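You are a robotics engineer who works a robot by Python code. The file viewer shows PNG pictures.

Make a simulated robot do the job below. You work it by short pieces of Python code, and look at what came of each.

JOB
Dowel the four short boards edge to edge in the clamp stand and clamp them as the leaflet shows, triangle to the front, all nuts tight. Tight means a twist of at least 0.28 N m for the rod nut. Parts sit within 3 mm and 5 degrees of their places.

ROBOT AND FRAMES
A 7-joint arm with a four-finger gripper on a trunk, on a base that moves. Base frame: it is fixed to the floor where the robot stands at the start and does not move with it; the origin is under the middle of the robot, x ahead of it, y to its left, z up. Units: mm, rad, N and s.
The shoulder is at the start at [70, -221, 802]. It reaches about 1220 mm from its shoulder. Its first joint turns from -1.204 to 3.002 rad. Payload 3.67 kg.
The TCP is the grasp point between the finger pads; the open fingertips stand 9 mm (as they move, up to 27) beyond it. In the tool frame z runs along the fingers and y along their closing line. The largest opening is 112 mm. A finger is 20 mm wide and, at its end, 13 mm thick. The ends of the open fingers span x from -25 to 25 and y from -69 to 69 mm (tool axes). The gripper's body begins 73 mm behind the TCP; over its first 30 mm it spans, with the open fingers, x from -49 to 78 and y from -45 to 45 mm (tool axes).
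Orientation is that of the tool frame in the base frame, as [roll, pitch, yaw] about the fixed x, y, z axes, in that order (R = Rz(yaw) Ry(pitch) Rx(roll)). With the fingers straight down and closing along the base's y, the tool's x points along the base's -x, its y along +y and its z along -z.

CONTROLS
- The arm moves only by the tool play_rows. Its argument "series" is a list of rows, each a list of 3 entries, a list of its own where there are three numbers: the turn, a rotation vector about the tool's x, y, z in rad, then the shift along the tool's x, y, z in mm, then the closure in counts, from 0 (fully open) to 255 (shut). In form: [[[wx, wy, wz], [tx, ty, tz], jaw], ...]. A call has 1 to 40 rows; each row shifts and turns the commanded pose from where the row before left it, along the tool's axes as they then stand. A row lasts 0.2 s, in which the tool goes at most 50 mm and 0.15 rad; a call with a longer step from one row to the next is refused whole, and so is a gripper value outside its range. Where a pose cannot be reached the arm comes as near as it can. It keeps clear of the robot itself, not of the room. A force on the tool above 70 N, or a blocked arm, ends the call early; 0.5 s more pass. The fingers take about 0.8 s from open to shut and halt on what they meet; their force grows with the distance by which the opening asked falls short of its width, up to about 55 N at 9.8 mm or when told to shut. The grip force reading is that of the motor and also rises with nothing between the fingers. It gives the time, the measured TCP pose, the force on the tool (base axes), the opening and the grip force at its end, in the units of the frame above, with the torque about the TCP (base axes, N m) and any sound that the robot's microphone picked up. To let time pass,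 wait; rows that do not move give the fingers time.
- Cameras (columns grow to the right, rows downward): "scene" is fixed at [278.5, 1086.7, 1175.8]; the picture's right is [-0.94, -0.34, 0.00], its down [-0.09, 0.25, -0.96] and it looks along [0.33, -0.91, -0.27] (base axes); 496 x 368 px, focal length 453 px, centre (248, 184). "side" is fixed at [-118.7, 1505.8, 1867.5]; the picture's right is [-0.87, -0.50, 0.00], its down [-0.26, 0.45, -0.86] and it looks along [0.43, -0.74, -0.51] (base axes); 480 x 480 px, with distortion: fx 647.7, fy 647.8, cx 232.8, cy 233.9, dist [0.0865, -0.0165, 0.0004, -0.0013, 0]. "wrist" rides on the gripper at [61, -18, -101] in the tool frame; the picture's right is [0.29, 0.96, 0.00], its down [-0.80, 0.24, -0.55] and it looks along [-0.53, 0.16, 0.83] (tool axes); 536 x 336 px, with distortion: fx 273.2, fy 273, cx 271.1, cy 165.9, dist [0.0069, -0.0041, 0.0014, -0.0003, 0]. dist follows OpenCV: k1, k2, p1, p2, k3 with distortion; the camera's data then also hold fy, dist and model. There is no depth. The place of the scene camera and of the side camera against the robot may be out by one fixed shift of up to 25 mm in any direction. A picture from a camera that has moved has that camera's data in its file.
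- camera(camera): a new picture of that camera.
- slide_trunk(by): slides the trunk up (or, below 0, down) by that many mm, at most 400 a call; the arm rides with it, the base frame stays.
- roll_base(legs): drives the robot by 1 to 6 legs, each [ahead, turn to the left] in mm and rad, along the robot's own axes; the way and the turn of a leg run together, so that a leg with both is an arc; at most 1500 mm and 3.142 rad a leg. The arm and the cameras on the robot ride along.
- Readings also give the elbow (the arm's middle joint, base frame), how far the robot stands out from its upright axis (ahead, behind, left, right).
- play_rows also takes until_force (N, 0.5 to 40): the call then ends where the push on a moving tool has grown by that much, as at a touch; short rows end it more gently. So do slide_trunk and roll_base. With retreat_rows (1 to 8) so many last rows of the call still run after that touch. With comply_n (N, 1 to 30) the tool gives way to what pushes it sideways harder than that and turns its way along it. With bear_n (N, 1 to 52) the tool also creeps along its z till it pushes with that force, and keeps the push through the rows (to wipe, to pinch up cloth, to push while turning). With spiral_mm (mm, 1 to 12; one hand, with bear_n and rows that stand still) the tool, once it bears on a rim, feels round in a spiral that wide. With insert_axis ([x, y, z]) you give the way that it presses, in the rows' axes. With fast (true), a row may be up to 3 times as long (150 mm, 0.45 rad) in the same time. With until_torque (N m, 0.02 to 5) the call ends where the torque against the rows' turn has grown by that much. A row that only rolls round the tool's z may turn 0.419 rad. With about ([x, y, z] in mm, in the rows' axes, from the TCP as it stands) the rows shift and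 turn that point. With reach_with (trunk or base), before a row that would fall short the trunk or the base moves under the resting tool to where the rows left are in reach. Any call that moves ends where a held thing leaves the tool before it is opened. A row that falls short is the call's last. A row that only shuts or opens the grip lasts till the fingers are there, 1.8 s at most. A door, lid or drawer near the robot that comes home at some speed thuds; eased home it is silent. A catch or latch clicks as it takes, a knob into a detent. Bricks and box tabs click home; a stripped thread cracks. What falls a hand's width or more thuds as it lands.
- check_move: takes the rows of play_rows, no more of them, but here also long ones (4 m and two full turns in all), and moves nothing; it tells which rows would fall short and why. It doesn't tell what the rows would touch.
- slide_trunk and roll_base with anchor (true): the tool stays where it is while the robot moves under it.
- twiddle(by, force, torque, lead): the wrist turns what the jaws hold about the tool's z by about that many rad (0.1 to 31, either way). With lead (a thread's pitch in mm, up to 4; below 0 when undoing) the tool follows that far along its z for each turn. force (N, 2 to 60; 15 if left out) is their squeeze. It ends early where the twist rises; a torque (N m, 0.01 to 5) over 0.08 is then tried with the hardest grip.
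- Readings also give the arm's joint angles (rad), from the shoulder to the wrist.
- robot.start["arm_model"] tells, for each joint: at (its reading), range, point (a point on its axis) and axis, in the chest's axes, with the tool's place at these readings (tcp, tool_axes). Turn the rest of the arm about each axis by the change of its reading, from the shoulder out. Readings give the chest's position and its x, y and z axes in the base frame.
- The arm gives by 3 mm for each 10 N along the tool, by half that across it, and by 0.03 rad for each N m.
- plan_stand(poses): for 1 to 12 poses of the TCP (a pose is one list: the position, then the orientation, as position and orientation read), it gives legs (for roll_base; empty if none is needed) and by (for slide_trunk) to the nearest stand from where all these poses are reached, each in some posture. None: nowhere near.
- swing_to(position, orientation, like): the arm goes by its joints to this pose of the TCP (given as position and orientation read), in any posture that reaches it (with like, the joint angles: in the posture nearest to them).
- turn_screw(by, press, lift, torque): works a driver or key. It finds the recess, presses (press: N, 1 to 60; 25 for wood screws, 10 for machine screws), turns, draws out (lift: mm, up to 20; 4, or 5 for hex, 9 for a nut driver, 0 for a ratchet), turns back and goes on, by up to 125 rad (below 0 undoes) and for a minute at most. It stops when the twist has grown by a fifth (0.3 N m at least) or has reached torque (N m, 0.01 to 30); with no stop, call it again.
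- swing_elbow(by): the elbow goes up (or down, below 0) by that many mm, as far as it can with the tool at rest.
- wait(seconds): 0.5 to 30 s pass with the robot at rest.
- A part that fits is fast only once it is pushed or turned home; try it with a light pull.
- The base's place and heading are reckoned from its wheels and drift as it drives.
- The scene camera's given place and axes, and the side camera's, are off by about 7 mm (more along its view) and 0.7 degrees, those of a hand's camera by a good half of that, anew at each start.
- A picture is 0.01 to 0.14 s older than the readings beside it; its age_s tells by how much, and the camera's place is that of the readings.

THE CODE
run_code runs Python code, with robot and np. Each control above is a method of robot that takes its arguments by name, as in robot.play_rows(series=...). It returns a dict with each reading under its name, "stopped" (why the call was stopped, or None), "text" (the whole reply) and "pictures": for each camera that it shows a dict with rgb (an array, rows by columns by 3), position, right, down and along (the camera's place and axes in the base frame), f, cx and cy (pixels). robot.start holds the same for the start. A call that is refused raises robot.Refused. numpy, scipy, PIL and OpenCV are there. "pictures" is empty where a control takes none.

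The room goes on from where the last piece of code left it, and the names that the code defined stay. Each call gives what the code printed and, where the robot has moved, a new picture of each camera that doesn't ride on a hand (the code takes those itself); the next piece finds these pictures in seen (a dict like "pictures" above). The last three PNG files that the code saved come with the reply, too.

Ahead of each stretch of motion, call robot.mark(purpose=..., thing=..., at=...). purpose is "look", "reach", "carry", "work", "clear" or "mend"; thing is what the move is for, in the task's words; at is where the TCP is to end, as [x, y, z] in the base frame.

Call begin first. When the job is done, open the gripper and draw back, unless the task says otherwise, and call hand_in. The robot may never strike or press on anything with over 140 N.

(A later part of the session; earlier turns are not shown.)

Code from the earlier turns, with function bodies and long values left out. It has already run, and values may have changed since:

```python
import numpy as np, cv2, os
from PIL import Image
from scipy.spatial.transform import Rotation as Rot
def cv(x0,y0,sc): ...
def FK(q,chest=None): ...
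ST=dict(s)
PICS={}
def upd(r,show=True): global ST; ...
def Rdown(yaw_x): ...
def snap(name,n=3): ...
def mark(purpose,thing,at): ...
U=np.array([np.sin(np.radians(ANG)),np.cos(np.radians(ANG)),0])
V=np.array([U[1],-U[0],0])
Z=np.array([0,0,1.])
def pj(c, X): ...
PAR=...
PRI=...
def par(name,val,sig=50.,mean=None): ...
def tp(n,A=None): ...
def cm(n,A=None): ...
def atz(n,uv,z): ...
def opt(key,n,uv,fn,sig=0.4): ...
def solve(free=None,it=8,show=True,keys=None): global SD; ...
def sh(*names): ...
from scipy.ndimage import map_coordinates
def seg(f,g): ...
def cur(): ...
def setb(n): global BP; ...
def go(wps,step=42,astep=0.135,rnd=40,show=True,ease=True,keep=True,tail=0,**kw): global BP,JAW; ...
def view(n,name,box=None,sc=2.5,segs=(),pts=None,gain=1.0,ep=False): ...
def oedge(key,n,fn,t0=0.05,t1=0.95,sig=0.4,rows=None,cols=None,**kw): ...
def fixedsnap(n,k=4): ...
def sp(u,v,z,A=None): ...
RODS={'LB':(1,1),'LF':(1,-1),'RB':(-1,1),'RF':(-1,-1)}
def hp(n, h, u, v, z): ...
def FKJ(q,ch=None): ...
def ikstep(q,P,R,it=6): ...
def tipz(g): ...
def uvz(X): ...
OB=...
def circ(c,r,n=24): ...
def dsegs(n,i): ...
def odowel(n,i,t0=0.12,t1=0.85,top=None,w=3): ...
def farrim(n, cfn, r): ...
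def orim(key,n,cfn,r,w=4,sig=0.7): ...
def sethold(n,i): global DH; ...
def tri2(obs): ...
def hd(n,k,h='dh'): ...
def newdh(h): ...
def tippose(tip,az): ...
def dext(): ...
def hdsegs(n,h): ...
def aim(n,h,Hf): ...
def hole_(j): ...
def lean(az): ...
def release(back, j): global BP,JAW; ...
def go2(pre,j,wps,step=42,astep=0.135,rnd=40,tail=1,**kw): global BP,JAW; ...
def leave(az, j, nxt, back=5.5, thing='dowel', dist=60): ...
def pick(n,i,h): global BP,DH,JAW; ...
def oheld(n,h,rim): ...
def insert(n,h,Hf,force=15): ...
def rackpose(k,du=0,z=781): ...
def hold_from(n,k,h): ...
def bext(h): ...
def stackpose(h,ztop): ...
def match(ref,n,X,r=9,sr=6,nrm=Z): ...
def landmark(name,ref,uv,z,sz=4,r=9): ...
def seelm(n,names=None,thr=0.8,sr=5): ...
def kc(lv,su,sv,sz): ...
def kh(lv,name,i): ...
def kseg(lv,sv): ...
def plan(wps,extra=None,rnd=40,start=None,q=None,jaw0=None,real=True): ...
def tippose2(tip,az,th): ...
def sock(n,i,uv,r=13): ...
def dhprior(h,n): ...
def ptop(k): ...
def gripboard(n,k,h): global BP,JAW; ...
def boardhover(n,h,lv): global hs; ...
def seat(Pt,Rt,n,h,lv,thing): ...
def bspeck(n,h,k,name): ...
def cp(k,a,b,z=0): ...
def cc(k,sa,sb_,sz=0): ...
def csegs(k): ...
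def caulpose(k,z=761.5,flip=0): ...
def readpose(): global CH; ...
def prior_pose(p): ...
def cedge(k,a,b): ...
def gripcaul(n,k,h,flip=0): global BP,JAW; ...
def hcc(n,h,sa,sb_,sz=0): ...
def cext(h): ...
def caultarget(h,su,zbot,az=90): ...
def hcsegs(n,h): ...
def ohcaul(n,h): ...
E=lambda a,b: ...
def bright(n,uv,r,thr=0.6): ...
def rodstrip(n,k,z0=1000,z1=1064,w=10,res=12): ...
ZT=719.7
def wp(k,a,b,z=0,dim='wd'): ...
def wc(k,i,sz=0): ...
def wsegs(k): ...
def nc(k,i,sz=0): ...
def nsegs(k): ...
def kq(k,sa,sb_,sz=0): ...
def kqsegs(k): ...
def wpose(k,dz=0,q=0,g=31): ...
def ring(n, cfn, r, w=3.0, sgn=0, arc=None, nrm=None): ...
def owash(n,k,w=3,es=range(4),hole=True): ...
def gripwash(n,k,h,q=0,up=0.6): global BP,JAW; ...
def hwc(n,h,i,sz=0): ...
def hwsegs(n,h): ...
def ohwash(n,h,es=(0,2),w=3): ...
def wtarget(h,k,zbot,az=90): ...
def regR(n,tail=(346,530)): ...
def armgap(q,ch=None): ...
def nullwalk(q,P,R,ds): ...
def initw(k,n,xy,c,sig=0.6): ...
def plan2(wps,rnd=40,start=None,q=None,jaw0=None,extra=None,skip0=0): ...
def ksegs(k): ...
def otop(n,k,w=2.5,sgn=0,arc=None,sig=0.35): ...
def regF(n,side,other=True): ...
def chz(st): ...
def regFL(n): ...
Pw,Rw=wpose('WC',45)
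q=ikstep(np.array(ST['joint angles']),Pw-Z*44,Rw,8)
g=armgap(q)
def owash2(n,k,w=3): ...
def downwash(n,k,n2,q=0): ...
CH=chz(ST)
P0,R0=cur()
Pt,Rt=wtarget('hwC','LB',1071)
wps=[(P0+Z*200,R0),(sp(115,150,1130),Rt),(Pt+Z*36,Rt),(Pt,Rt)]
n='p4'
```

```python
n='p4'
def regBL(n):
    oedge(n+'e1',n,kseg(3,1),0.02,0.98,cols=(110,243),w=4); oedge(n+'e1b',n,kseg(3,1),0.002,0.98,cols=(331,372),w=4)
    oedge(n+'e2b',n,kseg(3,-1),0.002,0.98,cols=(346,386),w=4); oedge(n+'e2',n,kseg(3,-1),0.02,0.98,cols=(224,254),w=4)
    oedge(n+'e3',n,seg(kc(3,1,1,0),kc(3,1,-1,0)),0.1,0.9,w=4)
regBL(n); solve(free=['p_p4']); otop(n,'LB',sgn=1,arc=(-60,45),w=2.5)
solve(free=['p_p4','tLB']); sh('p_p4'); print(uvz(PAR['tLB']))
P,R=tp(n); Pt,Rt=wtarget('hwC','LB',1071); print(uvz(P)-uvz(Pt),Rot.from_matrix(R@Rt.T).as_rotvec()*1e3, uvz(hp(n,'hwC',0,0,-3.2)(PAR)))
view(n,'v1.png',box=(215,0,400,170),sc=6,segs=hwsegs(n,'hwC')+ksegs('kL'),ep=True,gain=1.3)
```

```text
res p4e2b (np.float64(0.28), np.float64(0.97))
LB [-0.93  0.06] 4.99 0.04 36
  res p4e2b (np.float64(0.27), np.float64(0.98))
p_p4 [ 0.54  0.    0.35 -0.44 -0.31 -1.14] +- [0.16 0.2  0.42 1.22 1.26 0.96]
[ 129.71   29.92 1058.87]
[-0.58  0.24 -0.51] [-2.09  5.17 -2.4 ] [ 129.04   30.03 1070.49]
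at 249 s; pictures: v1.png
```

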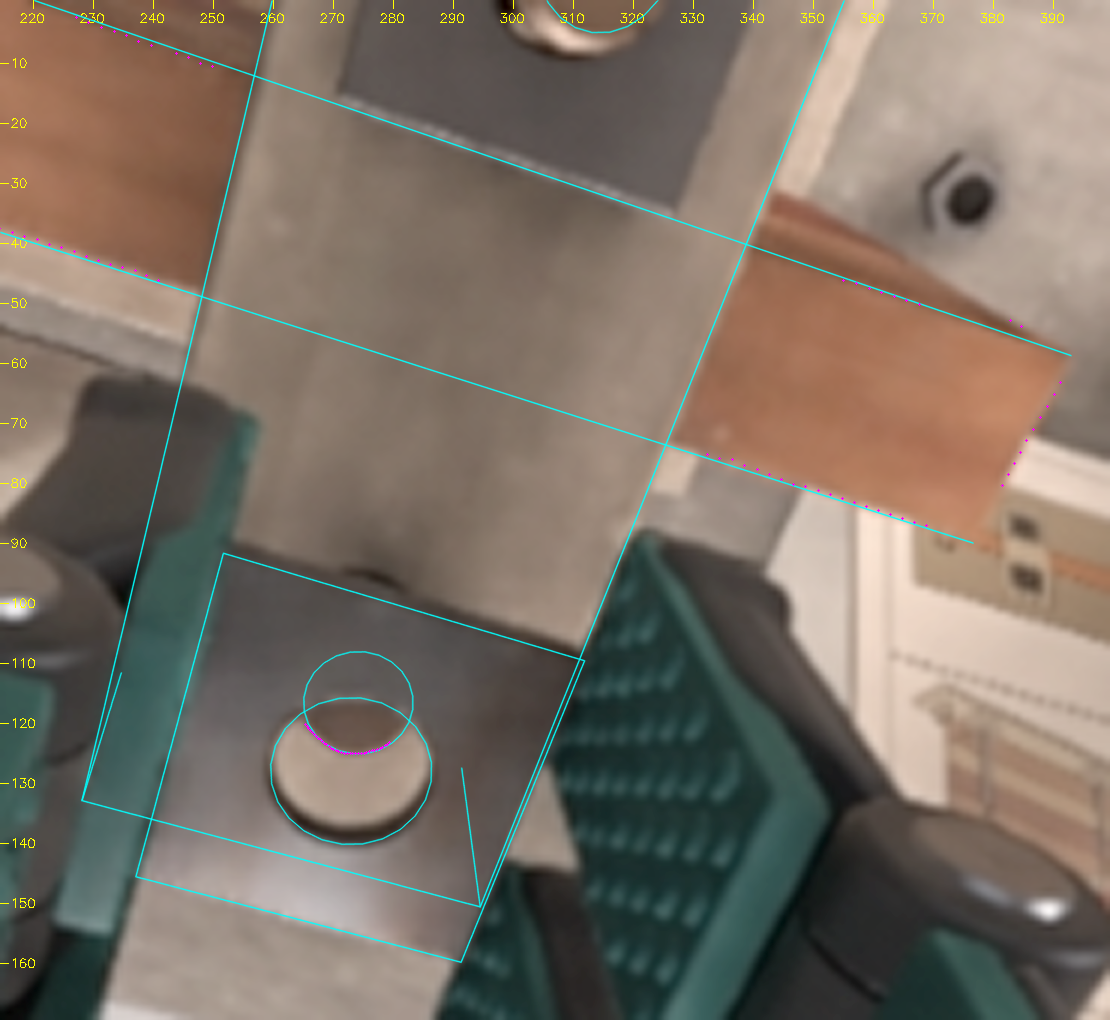

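```python
n='p4'; W=hp(n,'hwC',0,0,-3.2)(PAR); d=PAR['tLB']-W; d[2]=0; d-=0.15*U; setb(n); P,R=cur()
r=go([(P+d-Z*3,R),(P+d-Z*(W[2]-1043.4),R)],step=3.5,until_force=3,rnd=0)
snap('p5'); n='p5'; print(uvz(hp(n,'hwC',0,0,-3.2)(PAR)))
view(n,'v1.png',box=(215,0,400,170),sc=6,segs=hwsegs(n,'hwC')+ksegs('kL'),gain=1.3)
```

```text
t 251.4 P [790.5, -33.0, 1071.1] O [-3.137, -0.005, 2.961] F [-0.5, -0.4, 1.4] M [-0.02, 0.01, -0.02] open 29.8 54.6 
  q [2.215, 0.236, 0.679, 1.607, 2.316, 0.988, -2.121] elb [496.9, -322.0, 1535.9] chest 1255.0 stop None ["joints allow a turn about the tool's z of: [5.411, -1.047]"]
  err [-0.08  1.41 -0.03] [-1.04 -0.88  1.48] rows 10
[ 130.44   29.55 1043.02]
at 251 s; pictures: scene, side, v1.png
```

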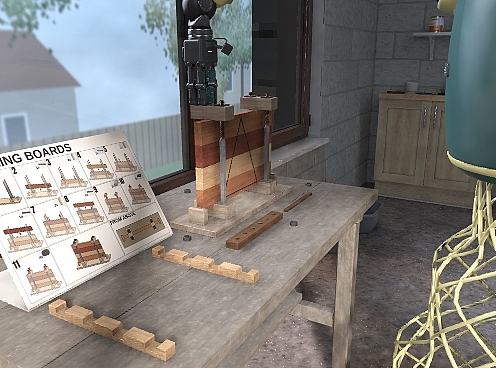

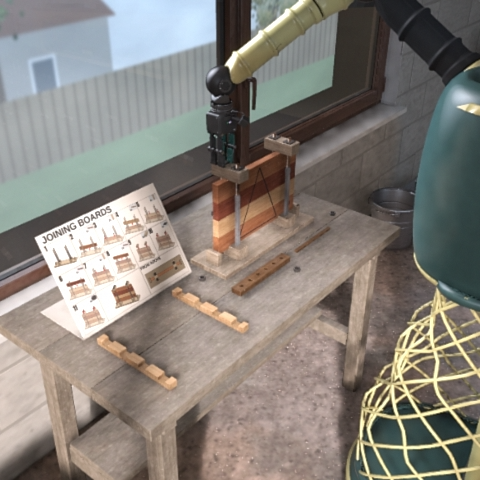

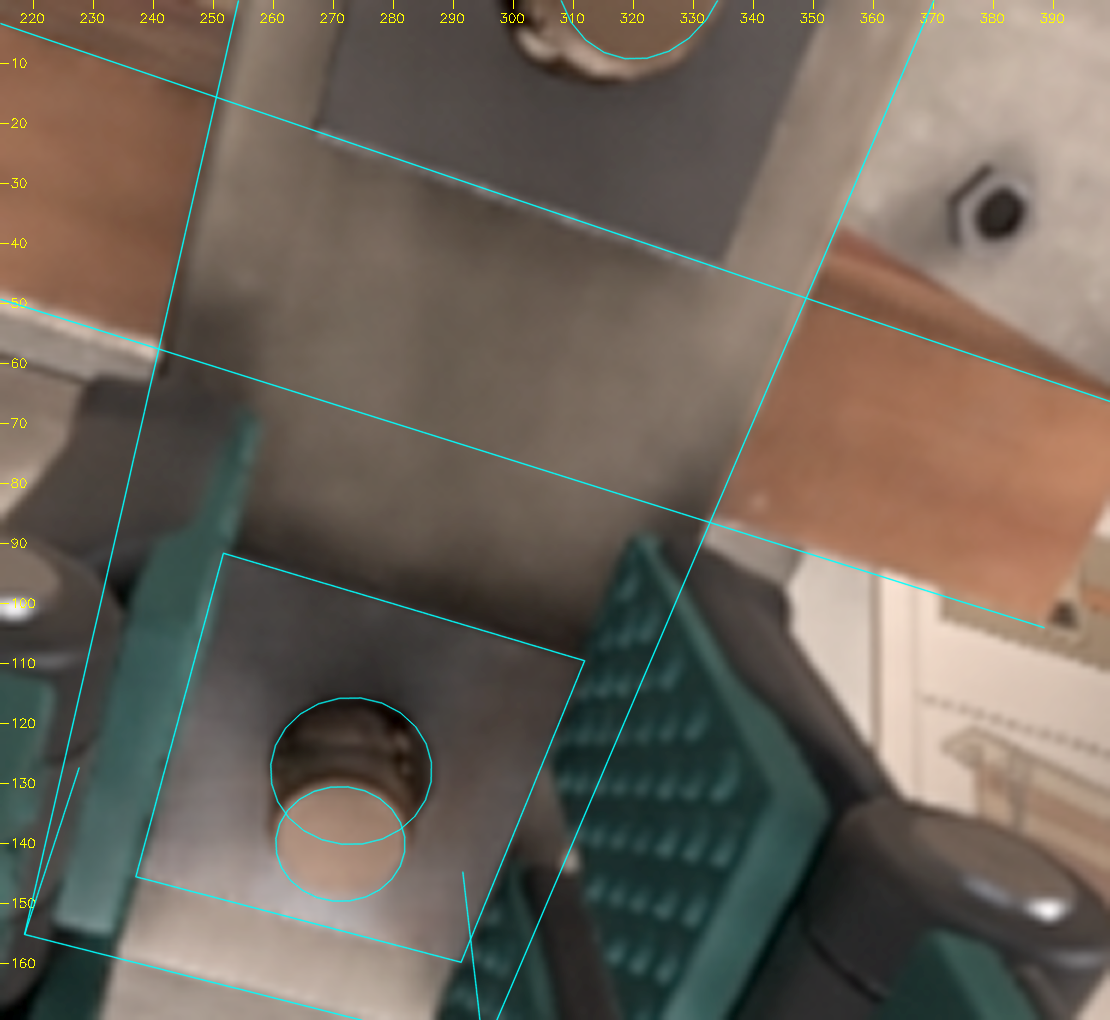

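```python
def initn(k,n,xy,c,bottom=(),sig=0.5):
    X=atz(n,[c(*p) for p in xy],ZT+PAR['nd'][1]); m=X.mean(0); a=np.angle(np.sum(np.exp(6j*np.arctan2(*(X-m)[:,1::-1].T))))/6
    par(k,[m[0],m[1],a*1e3],[5,5,300])
    for s,L in((0,xy),(1,bottom)):
        for j,p in enumerate(L):
            u=c(*p); i=np.argmin([np.linalg.norm(pj(cm(n),nc(k,i,s)(PAR))[0]-u) for i in range(6)]); opt('%s%s%d%d'%(k,n,s,j),n,u,nc(k,i,s),sig)
initn('NB','p1',[(155,345),(385,315),(600,470),(585,655),(362,680),(152,530)],cv(60,150,16),[(275,235),(495,205),(705,362),(697,515)])
initn('NA','k2',[(128,400),(228,258),(482,268),(610,408),(512,547),(272,543)][0:1]+[(482,268),(610,408),(512,547),(272,543),(232,262)],cv(195,222,16),[(278,103),(512,108),(640,262)],sig=0.7)
solve(free=['NA','NB','nd']); sh('NA','NB','nd')
view('p1','v1.png',box=(60,150,115,205),sc=12,gain=1.3,segs=nsegs('NB'))
c=cv(215,0,6); X=atz('p5',c(1000,213),ZT+10); par('NC',[X[0],X[1],0],[5,5,600]); print(X,uvz(X))
def tile(items,name,sc=10,r=16,gain=1.3):
    ims=[]
    for n,X,segs in items:
        u=pj(cm(n),X)[0]; view(n,'/tmp/t.jpg' if False else 't.png',box=(u[0]-r,u[1]-r,u[0]+r,u[1]+r),sc=sc,segs=segs,gain=gain); im=np.zeros((2*r*sc,2*r*sc,3),np.uint8); t=np.array(Image.open('t.png'))[:2*r*sc,:2*r*sc]; im[:t.shape[0],:t.shape[1]]=t; ims.append(im)
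    import os; os.remove('t.png'); Image.fromarray(np.hstack(ims)).save(name)
tile([(n,X,nsegs('NC')) for n in('p5','i1','h1','f1')],'v2.png',r=17)
XD=tri2([('Dm6',(332.1,213.0)),('Sl1',(308.3,184.2))]); print(XD, atz('Dm6',(332.1,213.0),ZT+5), atz('Sl1',(308.3,184.2),ZT+5))
XD=atz('Dm6',(332.1,213.0),ZT+5)
for n,p in PICS.items():
    if p.get('name')=='wrist':
        C=cm(n); u=pj(C,XD)[0]
        if (C[1]@(XD-C[0]))[2]>0 and 0<u[0]<536 and 0<u[1]<290: print(n,u.round(),round(np.linalg.norm(XD-C[0])),end='; ')
```

```text
NA [542.02 -64.46 165.99] +- [ 0.17  0.32 18.72]
NB [ 956.87 -246.29  277.88] +- [ 0.14  0.22 12.02]
nd [9.49 9.48 6.  ] +- [0.09 0.24 0.4 ]
[772.68 123.61 729.7 ] [281.66 -16.98 729.7 ]
[ 581.7  -455.65  725.67] [ 582.82 -457.7   724.7 ] [ 581.86 -458.29  724.7 ]
a1 [ 14. 284.] 927; a6 [224. 224.] 736; a7 [187. 167.] 636; a8 [155. 240.] 493; a9 [131. 288.] 443; b0 [147. 254.] 470; b4 [9. 6.] 605; b5 [ 2. 24.] 596; b6 [ 2. 23.] 596; d4 [150. 250.] 481; d5 [143. 264.] 468; g4 [163. 220.] 517; g5 [159. 231.] 503; j4 [172. 197.] 564; j5 [168. 209.] 542; n1 [104. 252.] 305;
at 251 s; pictures: v1.png, v2.png
```

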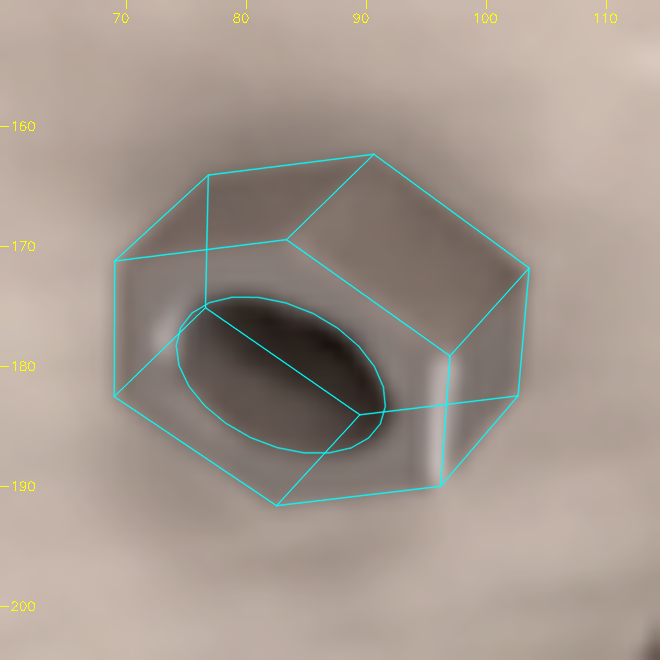

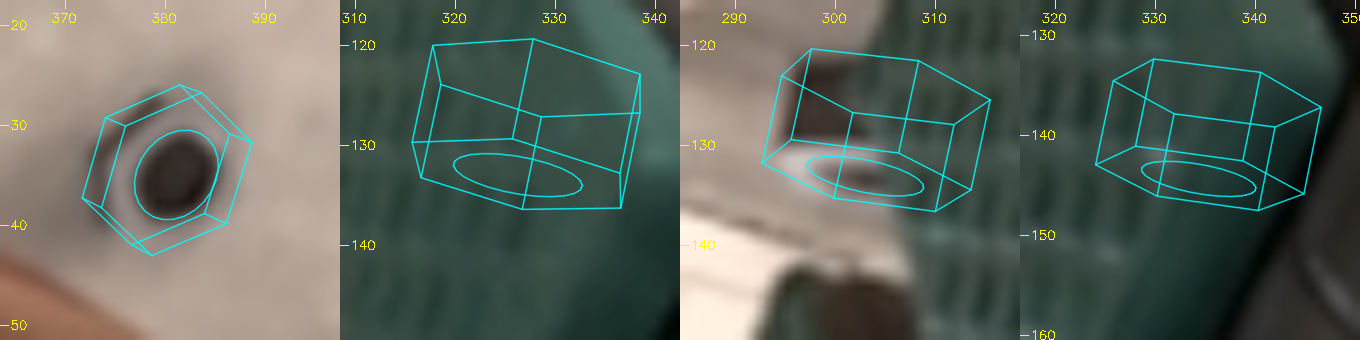

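```python
PRI['nd']=(PAR['nd'].copy(),np.array([.05,.15,.1]))
def fitaz(k,n):
    # scan the nut's bearing for the best edge contrast
    im=PICS[n]['rgb'].astype(float).mean(2); gy,gx=np.gradient(cv2.GaussianBlur(im,(0,0),0.6)); C=cm(n); a0=PAR[k][2]; best=[]
    for a in np.arange(0,1047,20):
        PAR[k][2]=a; s=0
        for i in range(6):
            A,B=nc(k,i)(PAR),nc(k,i+1)(PAR); q=pj(C,A+(B-A)*np.linspace(.15,.85,8)[:,None]); t=q[-1]-q[0]; t/=np.linalg.norm(t)
            s+=abs(np.mean(map_coordinates(gx,[q[:,1],q[:,0]],order=1)*t[1]-map_coordinates(gy,[q[:,1],q[:,0]],order=1)*t[0]))
        best.append((s,a))
    PAR[k][2]=max(best)[1]; PRI[k][0][2]=PAR[k][2]; return np.degrees(PAR[k][2]*1e-3)
print(fitaz('NC','p5'))
par('ND',[582.2,-457.5,0],[5,5,600])
tile([('p5',X,nsegs('NC')),('p4',X,nsegs('NC'))]+[(n,wp('ND',0,0,0,'nd')(PAR),nsegs('ND')) for n in('a7','j4')],'v1.png',r=15)
del OB['leaf']
for i in range(6): OB['leaf%d'%i]=(275,760,40+0.35*45*i,260,720+45*i,765+45*i)
OB['strip']=(360,420,-260,20,720,745)
def armgap(q,ch=None):
    _,_,pts=FK(q,[0.1,0,ch or CH]); t=np.linspace(0,1,30)[:,None]
    X=np.vstack([pts[3]+(pts[4]-pts[3])*t[::3],pts[4]+(pts[5]-pts[4])*t]); Y=uvz(X)
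    d={k:np.linalg.norm(np.maximum(np.maximum(np.array(b[0::2])-Y,Y-np.array(b[1::2])),0),axis=1).min() for k,b in OB.items() if k in('stack','caulL','caulR','leaf4','leaf5')}
    for k,(su,sv) in RODS.items(): d[k]=np.hypot(np.maximum(np.hypot(Y[:,0]-su*130,Y[:,1]-sv*30)-11,0),np.maximum(Y[:,2]-1060,0)).min()
    k=min(d,key=d.get); return round(d[k]),k
def npose(k,dz=0,near=170):
    c=PAR[k]; a=np.degrees(c[2]*1e-3)+30; a=near+(a-near+30)%60-30
    return np.array([c[0],c[1],750.8+dz]),Rdown(a)
P0,R0=cur(); CH=chz(ST)
for near in(170,140):
    Pn,Rn=npose('NC',45,near); print(np.degrees(np.arctan2(Rn[1,0],Rn[0,0])))
    wps=[(P0+Z*48,R0,163),(sp(282,-15,1110),Rn,178),(Pn,Rn,178),(Pn-Z*45,Rn,178)]
    plan2(wps,rnd=50,jaw0=163,skip0=2)
view('Dm8','v2.png',box=(20,150,260,350),sc=4,segs=[(sp(275,40,720),sp(275,40+0.35*270,990)),(sp(275,40,720),sp(700,40,720)),(sp(360,-260,745),sp(360,20,745)),(sp(360,20,745),sp(420,20,745))])
```

```text
28.64788975654116
178.64788975654116
clear {'plate': (7.2, 33), 'stack': (30.5, 33), 'table': (4.5, 33), 'leaf0': (28.3, 33), 'leaf1': (26.0, 33), 'leaf2': (37.4, 33), 'LB': (31.3, 0), 'LF': (39.2, 3)} of 34
arm (48, 'stack') margins [0.71 0.3  1.76 0.91 0.5  0.95 0.85] end [ 1.76 -0.1   0.59  1.33  2.19  0.71 -2.07] elbow [ 582. -147. 1322.]
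every row is in reach
118.64788975654116
clear {'plate': (2.8, 39), 'stack': (18.0, 28), 'table': (4.5, 39), 'leaf0': (9.9, 39), 'leaf1': (15.7, 39), 'leaf2': (22.9, 39), 'leaf3': (38.4, 34), 'strip': (39.3, 39), 'LB': (30.5, 0), 'LF': (37.1, 4)} of 40
arm (58, 'stack') margins [0.67 0.17 1.86 0.91 0.24 0.96 0.87] end [ 1.83 -0.23  0.41  1.33  2.51  0.6  -1.2 ] elbow [ 565.  -90. 1351.]
every row is in reach
at 251 s; pictures: scene, side, v1.png, v2.png
```

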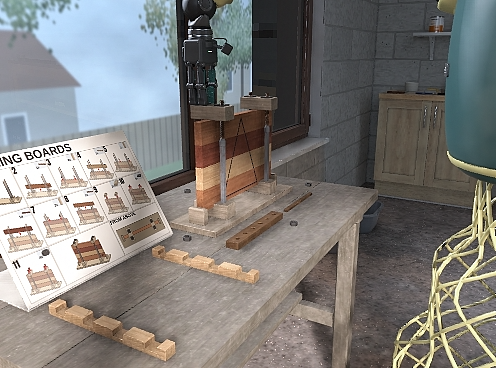

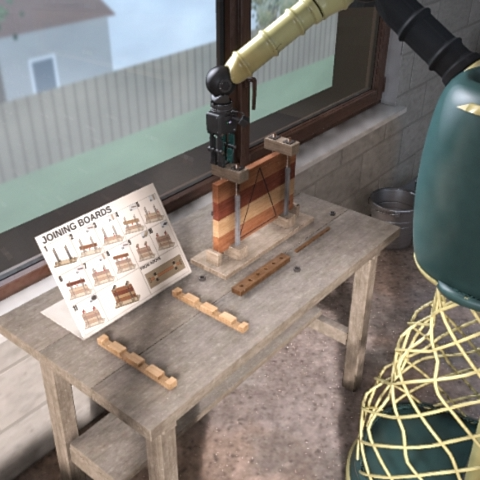

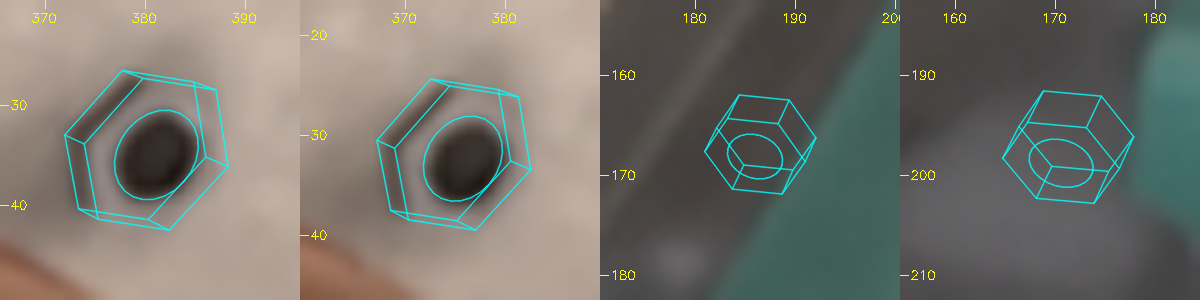

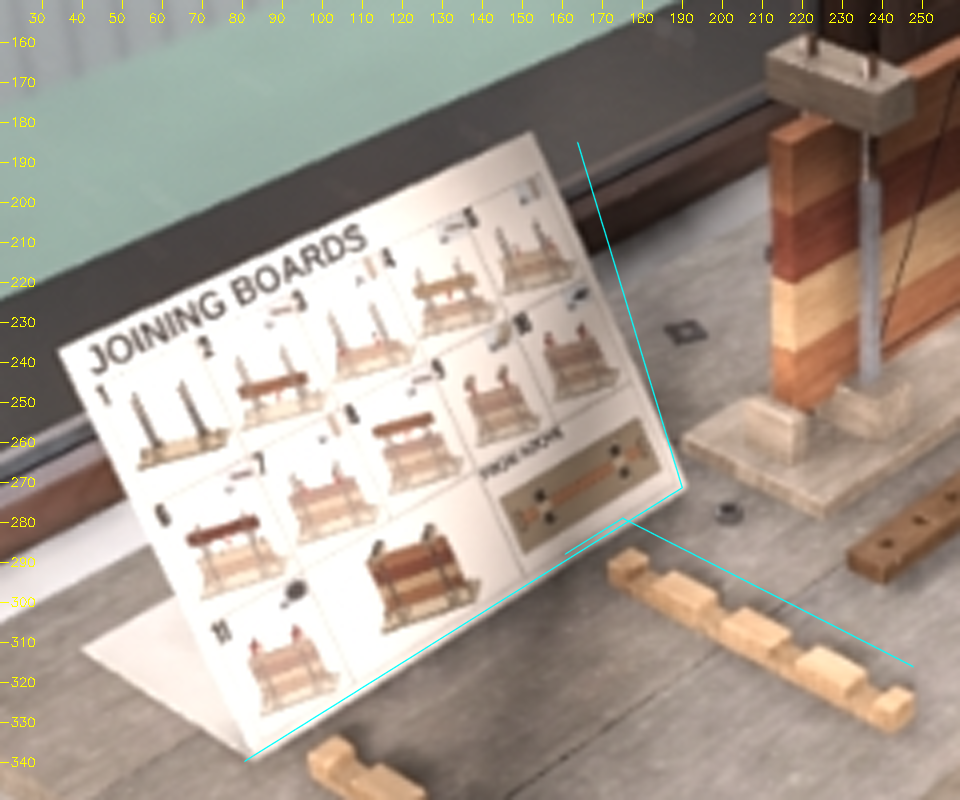

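```python
P1=P0+Z*48; q=ikstep(np.array(ST['joint angles']),P1,R0,5); z0=FKJ(q)[2][3][2]
def leanpose(k,dz,deg,near=170):
    P,R=npose(k,0,near); L=Rot.from_rotvec(-V*np.radians(deg)*np.sign(np.cross(-V,Z)@U)).as_matrix(); c=P-Z*25   # turn about the nut's middle
    return c+L@(P-c)+Z*dz,L@R
for i in range(13):
    if i in(0,6,9,12):
        for deg in(0,4):
            Pn,Rn=leanpose('NC',45,deg); print('--- up',round(FKJ(q)[2][3][2]-z0),'lean',deg,uvz(Pn))
            q2=plan2([(sp(282,-15,1110),Rn,178),(Pn,Rn,178),(Pn-Z*45,Rn,178)],start=(P1,R0),q=q,jaw0=163,rnd=50)
    q=nullwalk(q,P1,R0,0.1)
```

```text
--- up 0 lean 0 [281.66 -16.98 795.8 ]
clear {'plate': (7.2, 33), 'stack': (30.5, 33), 'table': (4.5, 33), 'leaf0': (28.3, 33), 'leaf1': (26.0, 33), 'leaf2': (37.4, 33), 'LB': (33.7, 2), 'LF': (38.9, 2)} of 34
arm (48, 'stack') margins [0.71 0.3  1.76 0.92 0.5  0.95 0.85] end [ 1.76 -0.1   0.59  1.33  2.19  0.71 -2.07] elbow [ 582. -147. 1322.]
--- up 0 lean 4 [283.4  -16.98 795.74]
clear {'plate': (7.2, 33), 'stack': (39.4, 20), 'table': (2.1, 33), 'leaf0': (28.0, 33), 'leaf1': (25.4, 33), 'leaf2': (35.9, 33), 'strip': (37.7, 33), 'LB': (34.2, 2), 'LF': (39.4, 2)} of 34
arm (61, 'stack') margins [0.71 0.26 1.78 0.93 0.5  0.9  0.85] end [ 1.75 -0.14  0.58  1.29  2.19  0.78 -2.06] elbow [ 579. -129. 1319.]
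--- up 54 lean 0 [281.66 -16.98 795.8 ]
clear {'plate': (7.2, 33), 'stack': (30.5, 33), 'table': (4.5, 33), 'leaf0': (28.3, 33), 'leaf1': (26.0, 33), 'leaf2': (37.4, 33), 'LB': (33.7, 2), 'LF': (38.9, 2)} of 34
arm (62, 'stack') margins [0.58 0.13 2.02 0.92 0.12 1.08 0.61] end [ 1.85 -0.27  0.35  1.33  2.64  0.57 -2.33] elbow [ 558.  -69. 1358.]
--- up 54 lean 4 [283.4  -16.98 795.74]
clear {'plate': (7.2, 33), 'stack': (39.4, 20), 'table': (2.1, 33), 'leaf0': (28.0, 33), 'leaf1': (25.4, 33), 'leaf2': (35.9, 33), 'strip': (37.7, 33), 'LB': (34.2, 2), 'LF': (39.4, 2)} of 34
arm (77, 'stack') margins [0.58 0.09 2.03 0.93 0.13 1.03 0.61] end [ 1.84 -0.31  0.33  1.29  2.63  0.64 -2.3 ] elbow [ 553.  -51. 1353.]
--- up 67 lean 0 [281.66 -16.98 795.8 ]
clear {'plate': (7.2, 33), 'stack': (30.5, 33), 'table': (4.5, 33), 'leaf0': (28.3, 33), 'leaf1': (26.0, 33), 'leaf2': (37.4, 33), 'LB': (33.7, 2), 'LF': (38.9, 2)} of 34
arm (67, 'stack') margins [ 0.54  0.05  2.13  0.92 -0.08  1.12  0.46] end [ 1.87 -0.35  0.25  1.33  2.87  0.54 -2.48] elbow [ 544.  -34. 1365.]
--- up 67 lean 4 [283.4  -16.98 795.74]
clear {'plate': (7.2, 33), 'stack': (39.4, 20), 'table': (2.1, 33), 'leaf0': (28.0, 33), 'leaf1': (25.4, 33), 'leaf2': (35.9, 33), 'strip': (37.7, 33), 'LB': (34.2, 2), 'LF': (39.4, 2)} of 34
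arm (83, 'stack') margins [ 0.54  0.01  2.15  0.93 -0.07  1.07  0.46] end [ 1.87 -0.39  0.22  1.29  2.86  0.61 -2.44] elbow [ 537.  -16. 1360.]
--- up 72 lean 0 [281.66 -16.98 795.8 ]
clear {'plate': (7.2, 33), 'stack': (30.5, 33), 'table': (4.5, 33), 'leaf0': (28.3, 33), 'leaf1': (26.0, 33), 'leaf2': (37.4, 33), 'LB': (33.7, 2), 'LF': (38.9, 2)} of 34
arm (71, 'stack') margins [ 0.51 -0.02  2.24  0.92 -0.28  1.13  0.31] end [ 1.89 -0.42  0.15  1.33  3.1   0.53 -2.64] elbow [ 529.   -2. 1368.]
--- up 72 lean 4 [283.4  -16.98 795.74]
clear {'plate': (7.2, 33), 'stack': (39.4, 20), 'table': (2.1, 33), 'leaf0': (28.0, 33), 'leaf1': (25.4, 33), 'leaf2': (35.9, 33), 'strip': (37.7, 33), 'LB': (34.2, 2), 'LF': (39.4, 2)} of 34
arm (88, 'stack') margins [ 0.51 -0.07  2.26  0.93 -0.27  1.08  0.31] end [ 1.88 -0.47  0.12  1.29  3.08  0.6  -2.59] elbow [ 521.   17. 1361.]
at 251 s; pictures: none, as the robot has not moved
```

```python
mark('clear','square washer',P1)
go2(release(0.5,163),163,[(P1,R0,178)],tail=0)
snap('p6')
mark('reach','nut',npose('NC')[0])
r=robot.swing_elbow(by=52); upd(r); BP=None; CH=chz(ST)
Pn,Rn=npose('NC',45)
plan2([(sp(282,-15,1110),Rn,178),(Pn,Rn,184),(Pn-Z*45,Rn,184)],rnd=50)
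view('p6','v1.png',segs=ksegs('kL'))
```

```text
t 253.4 P [791.7, -31.5, 1120.2] O [-3.14, -0.005, 2.961] F [0.4, 0.3, -0.2] M [0.04, 0.0, -0.05] open 33.1 0.0 
  q [2.264, 0.25, 0.705, 1.595, 2.347, 1.052, -2.142] elb [480.0, -326.2, 1559.1] chest 1254.6 stop None ["joints allow a turn about the tool's z of: [5.411, -1.047]"]
  err [0.62 2.41 0.78] [ 1.52 -1.89  2.44] rows 5
t 254.7 P [791.6, -32.9, 1119.3] O [-3.14, -0.006, 2.958] F [0.8, -0.2, -0.4] M [0.04, 0.02, -0.01] open 33.1 0.1 
  q [2.384, 0.065, 0.452, 1.595, 2.693, 0.911, -2.372] elb [451.3, -237.3, 1610.7] chest 1254.9 stop None []
clear {'plate': (8.5, 33), 'stack': (30.5, 33), 'table': (4.4, 33), 'leaf0': (28.3, 33), 'leaf1': (26.0, 33), 'leaf2': (37.4, 33), 'LB': (33.8, 1), 'LF': (39.3, 2)} of 34
arm (61, 'stack') margins [0.59 0.14 2.   0.93 0.15 1.08 0.63] end [ 1.84 -0.26  0.37  1.33  2.6   0.58 -2.3 ] elbow [ 560.  -74. 1356.]
every row is in reach
at 255 s; pictures: scene, side, v1.png
```

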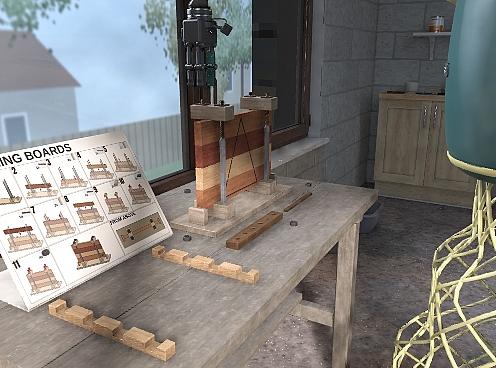

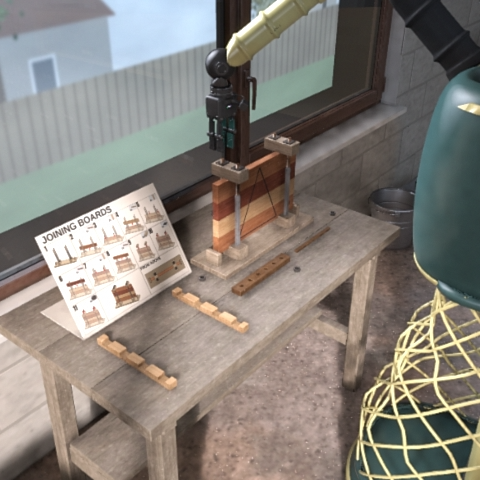

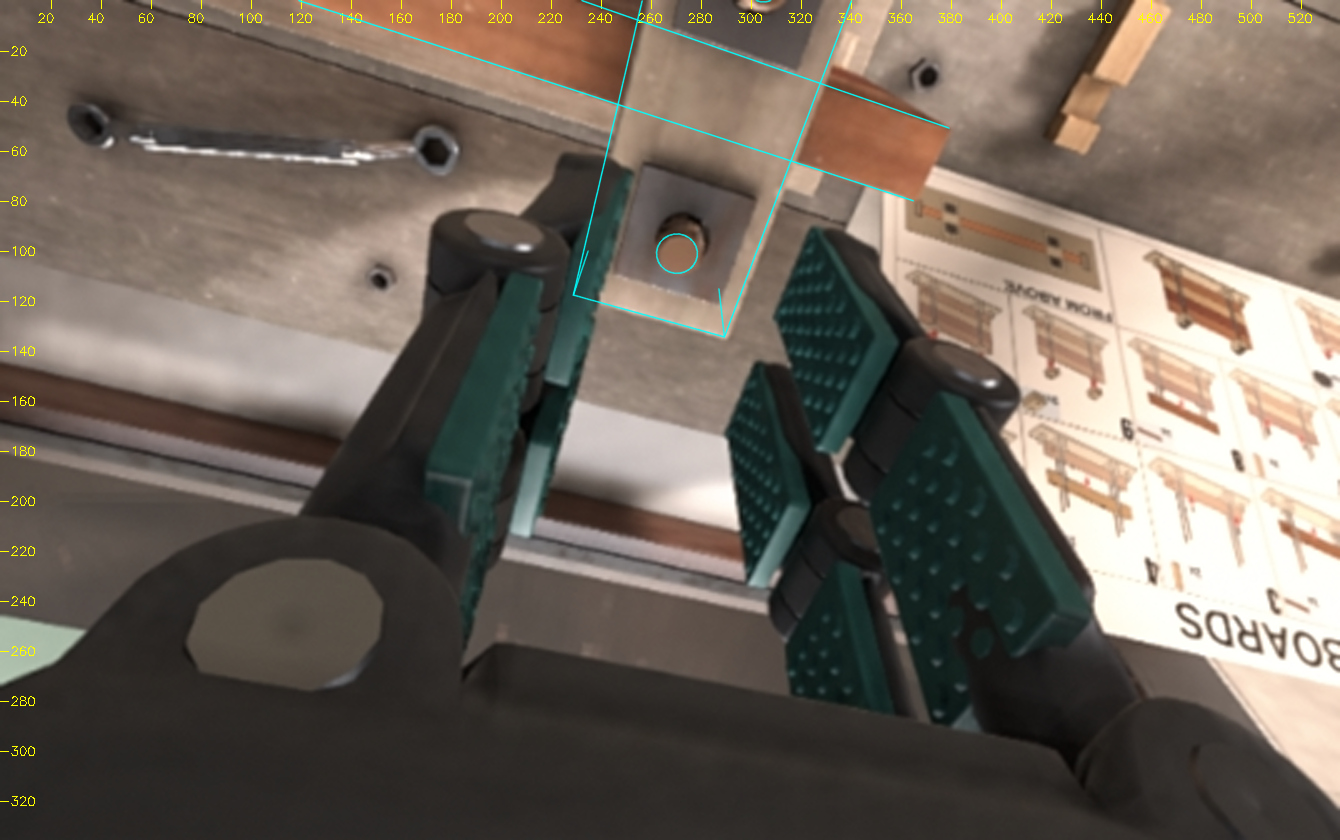

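```python
go([(sp(284,-17,1110),Rn,182),(Pn+Z*90,Rn,184)],rnd=50); CH=chz(ST)
q=ikstep(np.array(ST['joint angles']),Pn-Z*45,Rn,8); g=armgap(q); print(g,armgap(ikstep(np.array(ST['joint angles']),Pn,Rn,8)))
assert g[0]>52
BP=(Pn+Z*90,Rn)
go([(Pn,Rn,184)],step=30,tail=1); CH=chz(ST); print(armgap(np.array(ST['joint angles'])),armgap(ikstep(np.array(ST['joint angles']),Pn-Z*45,Rn,8)))
snap('q1'); fixedsnap('q1'); n='q1'
view(n,'v1.png',segs=nsegs('NC'))
```

```text
t 257.4 P [772.0, 125.1, 885.4] O [-3.134, 0.002, 3.114] F [0.0, 0.5, -0.8] M [-0.04, 0.0, 0.01] open 31.5 0.1 
  q [1.981, -0.091, 0.614, 1.454, 2.332, 0.775, -2.121] elb [555.7, -152.9, 1433.4] chest 1255.9 stop None ["joints allow a turn about the tool's z of: [5.411, -1.047]"]
  err [-1.03  0.95 -0.33] [-8.34 -1.97 -3.03] rows 11
(51, 'stack') (73, 'stack')
Traceback (most recent call last):
  File "code141", line 3, in <module>
    assert g[0]>52
           ^^^^^^^
AssertionError
at 257 s; pictures: scene, side
```

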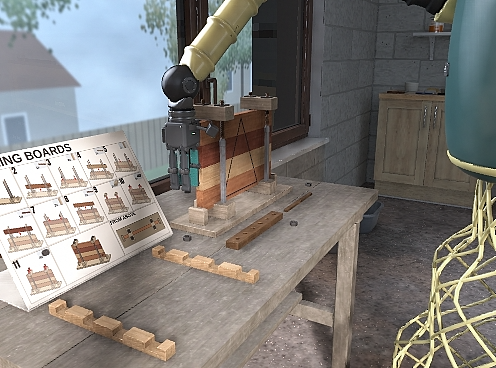

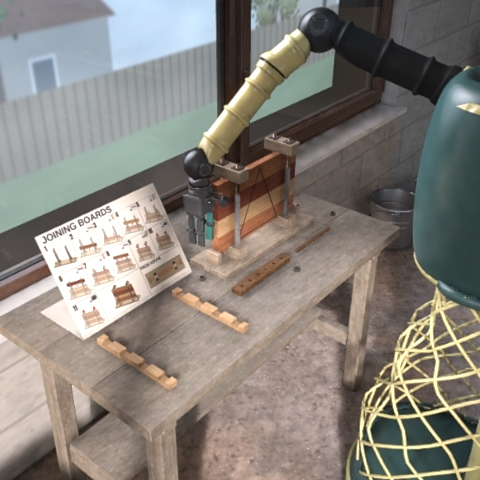

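```python
BP=(Pn+Z*90,Rn)
go([(Pn,Rn,184)],step=32,tail=0); CH=chz(ST); print(armgap(np.array(ST['joint angles'])),armgap(ikstep(np.array(ST['joint angles']),Pn-Z*45,Rn,8)))
snap('q1'); fixedsnap('q1'); n='q1'
view(n,'v1.png',segs=nsegs('NC'))
q=np.array(ST['joint angles']); z0=FKJ(q)[2][3][2]; P,R=readpose()
for i in range(9):
    print(round(FKJ(q)[2][3][2]-z0),q,armgap(ikstep(q,Pn-Z*45,Rn,8))); q=nullwalk(q,P,R,0.1)
```

```text
t 258.8 P [772.4, 123.7, 795.2] O [-3.134, 0.002, 3.114] F [0.5, 0.1, -0.8] M [-0.03, 0.01, 0.02] open 31.5 0.1 
  q [1.852, -0.131, 0.555, 1.377, 2.3, 0.702, -2.117] elb [572.7, -133.7, 1368.9] chest 1255.6 stop None ["joints allow a turn about the tool's z of: [5.411, -1.047]"]
  err [-0.01 -0.29 -1.02] [-7.34 -1.43 -2.84] rows 4
(73, 'stack') (51, 'stack')
0 [ 1.85 -0.13  0.56  1.38  2.3   0.7  -2.12] (51, 'stack')
8 [ 1.87 -0.16  0.51  1.38  2.37  0.68 -2.15] (54, 'stack')
14 [ 1.89 -0.19  0.48  1.38  2.44  0.65 -2.2 ] (56, 'stack')
19 [ 1.9  -0.22  0.44  1.38  2.52  0.63 -2.24] (58, 'stack')
23 [ 1.91 -0.24  0.4   1.38  2.59  0.61 -2.29] (60, 'stack')
27 [ 1.92 -0.27  0.37  1.38  2.66  0.6  -2.33] (62, 'stack')
30 [ 1.93 -0.3   0.34  1.38  2.74  0.59 -2.38] (64, 'stack')
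33 [ 1.94 -0.32  0.3   1.38  2.81  0.58 -2.43] (66, 'stack')
34 [ 1.95 -0.35  0.27  1.38  2.89  0.57 -2.48] (67, 'stack')
at 259 s; pictures: scene, side, v1.png
```

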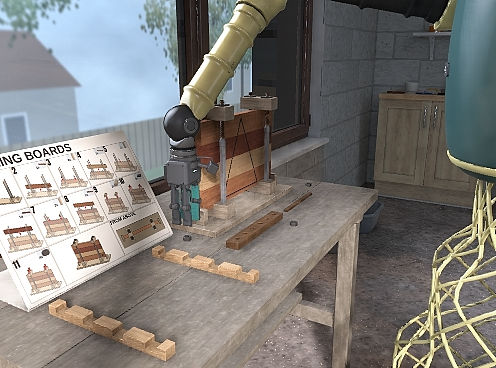

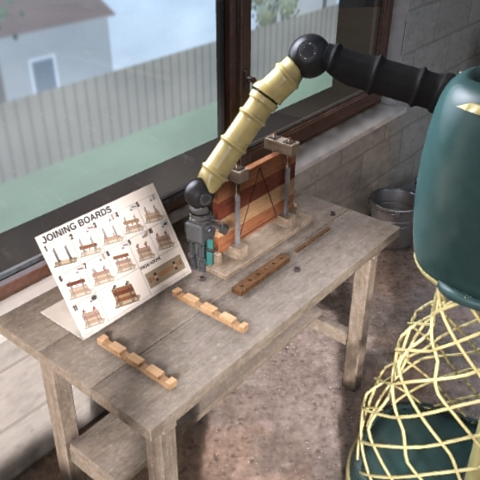

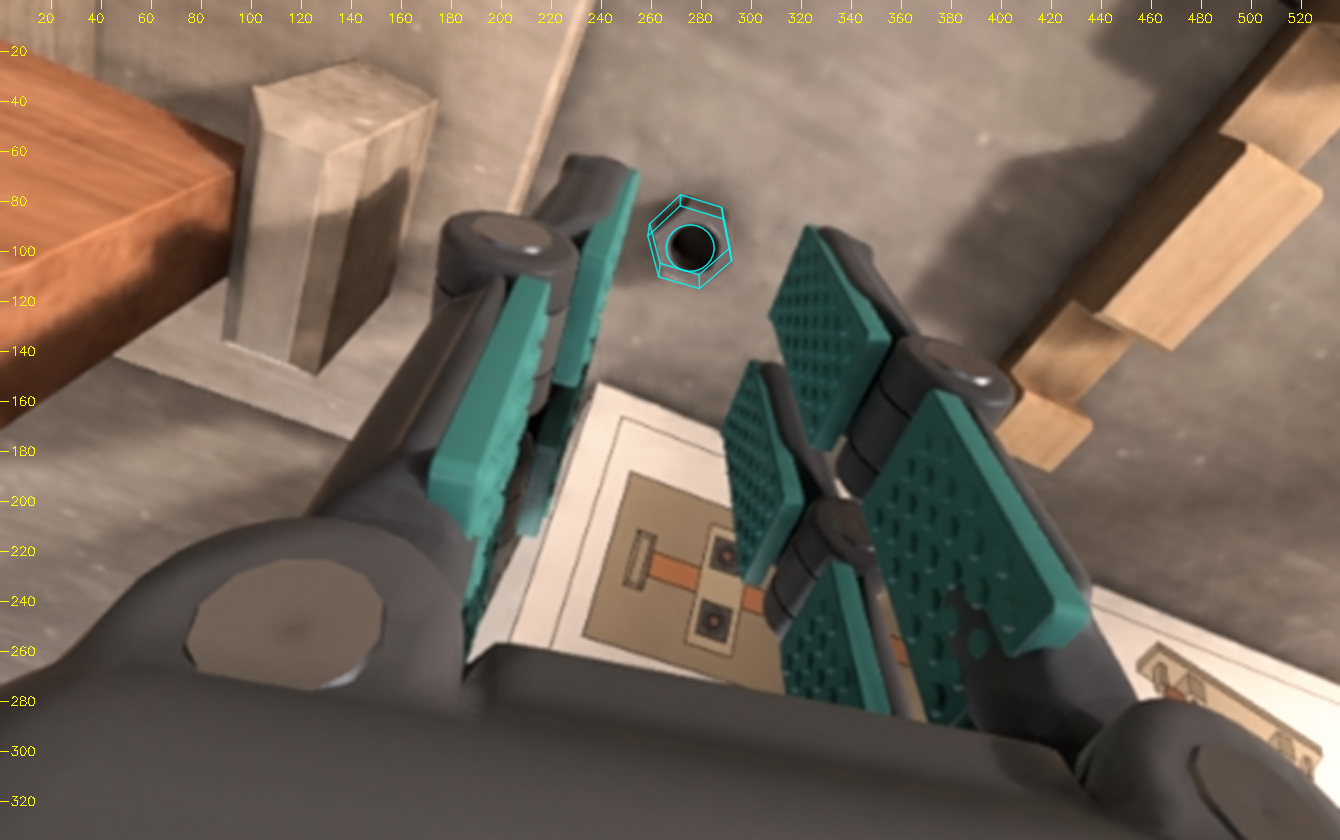

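```python
def onut(n,k,w=2,es=range(6),pol=0):
    u,r,s,m=ring(n,wp(k,0,0,0,'nd'),PAR['nd'][2],w+1,sgn=1); print('hole',u-pj(cm(n),wp(k,0,0,0,'nd')(PAR))[0],round(r,2),round(s,2),m); opt(k+n+'h',n,u,wp(k,0,0,0,'nd'),0.6)
    solve(free=[k])
    C=cm(n)[0]
    for i in es:
        mid=(nc(k,i)(PAR)+nc(k,i+1)(PAR))/2; nr=mid-wp(k,0,0,0,'nd')(PAR); s_=1 if (C-mid)@nr>0 else 0   # the outline: bottom edge where the side shows
        oedge('%s%se%d'%(k,n,i),n,seg(nc(k,i,s_),nc(k,i+1,s_)),0.2,0.8,w=w,step=1.2,sig=0.6)
n='q1'; onut(n,'NC'); solve(free=['NC','p_q1']); sh('NC','p_q1'); print(np.degrees(PAR['NC'][2]*1e-3),tp(n)[0])
view(n,'v1.png',box=(248,68,304,124),sc=14,gain=1.4,segs=nsegs('NC'),ep=True); view(n,'v2.png',box=(248,68,304,124),sc=14,gain=1.4)
```

```text
hole [1.79 0.08] 6.11 0.06 48
  res NCq1e0 (np.float64(1.12), np.float64(0.04))
NC [772.28 124.74 419.27] +- [ 0.64  0.62 42.5 ]
p_q1 [ 0.01 -0.02  0.45  0.04  0.04  0.  ] +- [0.6  0.6  0.56 1.3  1.3  1.3 ]
24.0225189587837 [773.09 122.76 795.32]
at 259 s; pictures: v1.png, v2.png
```

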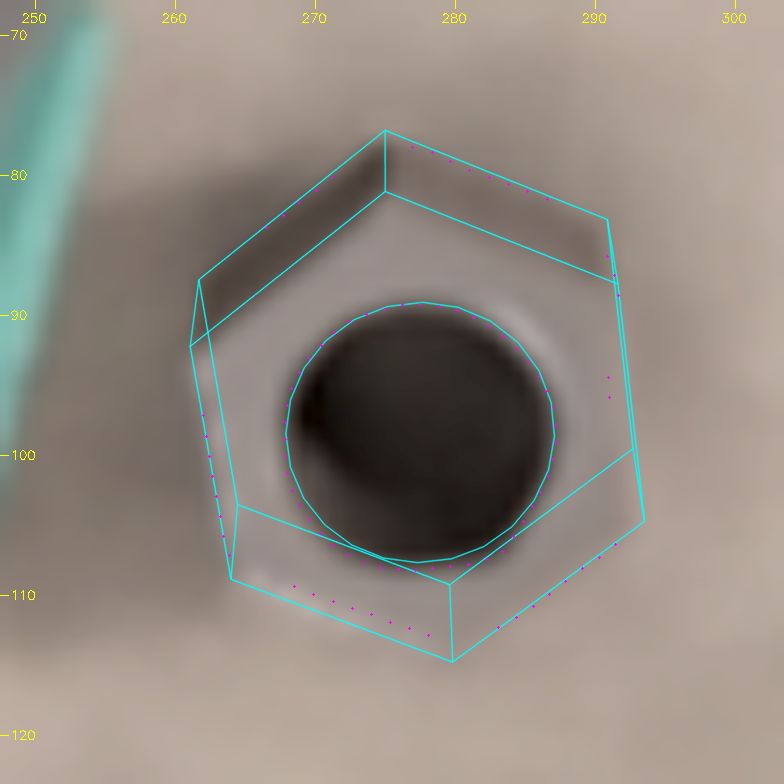

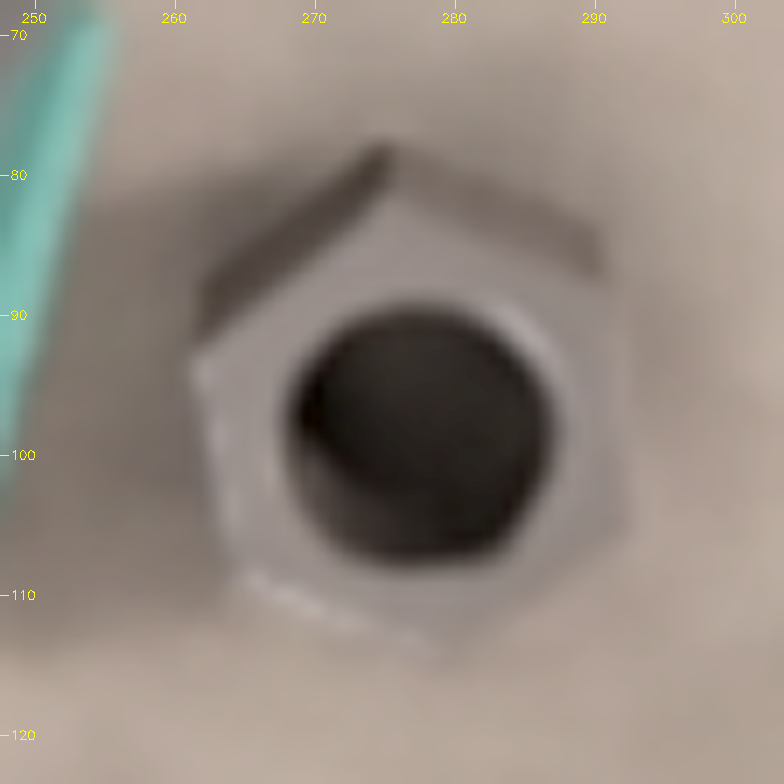

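```python
setb('q1'); P,R=npose('NC')
mark('reach','nut',P)
go([(P+Z*14,R,184)],step=16,ease=False,show=False); CH=chz(ST); g=armgap(ikstep(np.array(ST['joint angles']),P,R,8)); print(g)
assert g[0]>47
BP=(P+Z*14,R)
r=go([(P,R,184)],step=4.5,until_force=3,tail=1); print(armgap(np.array(ST['joint angles'])))
snap('q2'); fixedsnap('q2'); n='q2'; onut(n,'NC'); solve(free=['NC','p_q1','p_q2']); Pq,Rq=tp(n); print(Pq,P,Rq.T@(wp('NC',0,0,0,'nd')(PAR)-Pq),Rot.from_matrix(Rq.T@npose('NC')[1]).as_rotvec()*1e3)
view(n,'v1.png',box=(215,60,345,190),sc=7,gain=1.4,segs=nsegs('NC'))
```

```text
(53, 'stack')
t 261.1 P [770.6, 125.5, 749.7] O [3.139, 0.0, 3.044] F [0.1, -0.5, 0.4] M [0.02, -0.02, -0.02] open 31.5 0.0 
  q [1.792, -0.154, 0.524, 1.333, 2.304, 0.665, -2.053] elb [578.2, -125.4, 1334.6] chest 1252.2 stop None ["joints allow a turn about the tool's z of: [5.411, -1.047]"]
  err [-1.02  0.75 -1.05] [ 1.66 -0.55  6.42] rows 7
(54, 'stack')
hole [-0.75 -0.52] 6.25 0.08 48
  res NCq1e0 (np.float64(1.09), np.float64(0.05))
  res NCq1e0 (np.float64(1.14), np.float64(0.07))
  res NCq2e2 (np.float64(1.89), np.float64(0.05))
[771.49 125.37 750.92] [772.28 124.74 750.8 ] [-0.97 -0.6  21.74] [ 1.6   0.48 15.95]
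at 261 s; pictures: scene, side, v1.png
```

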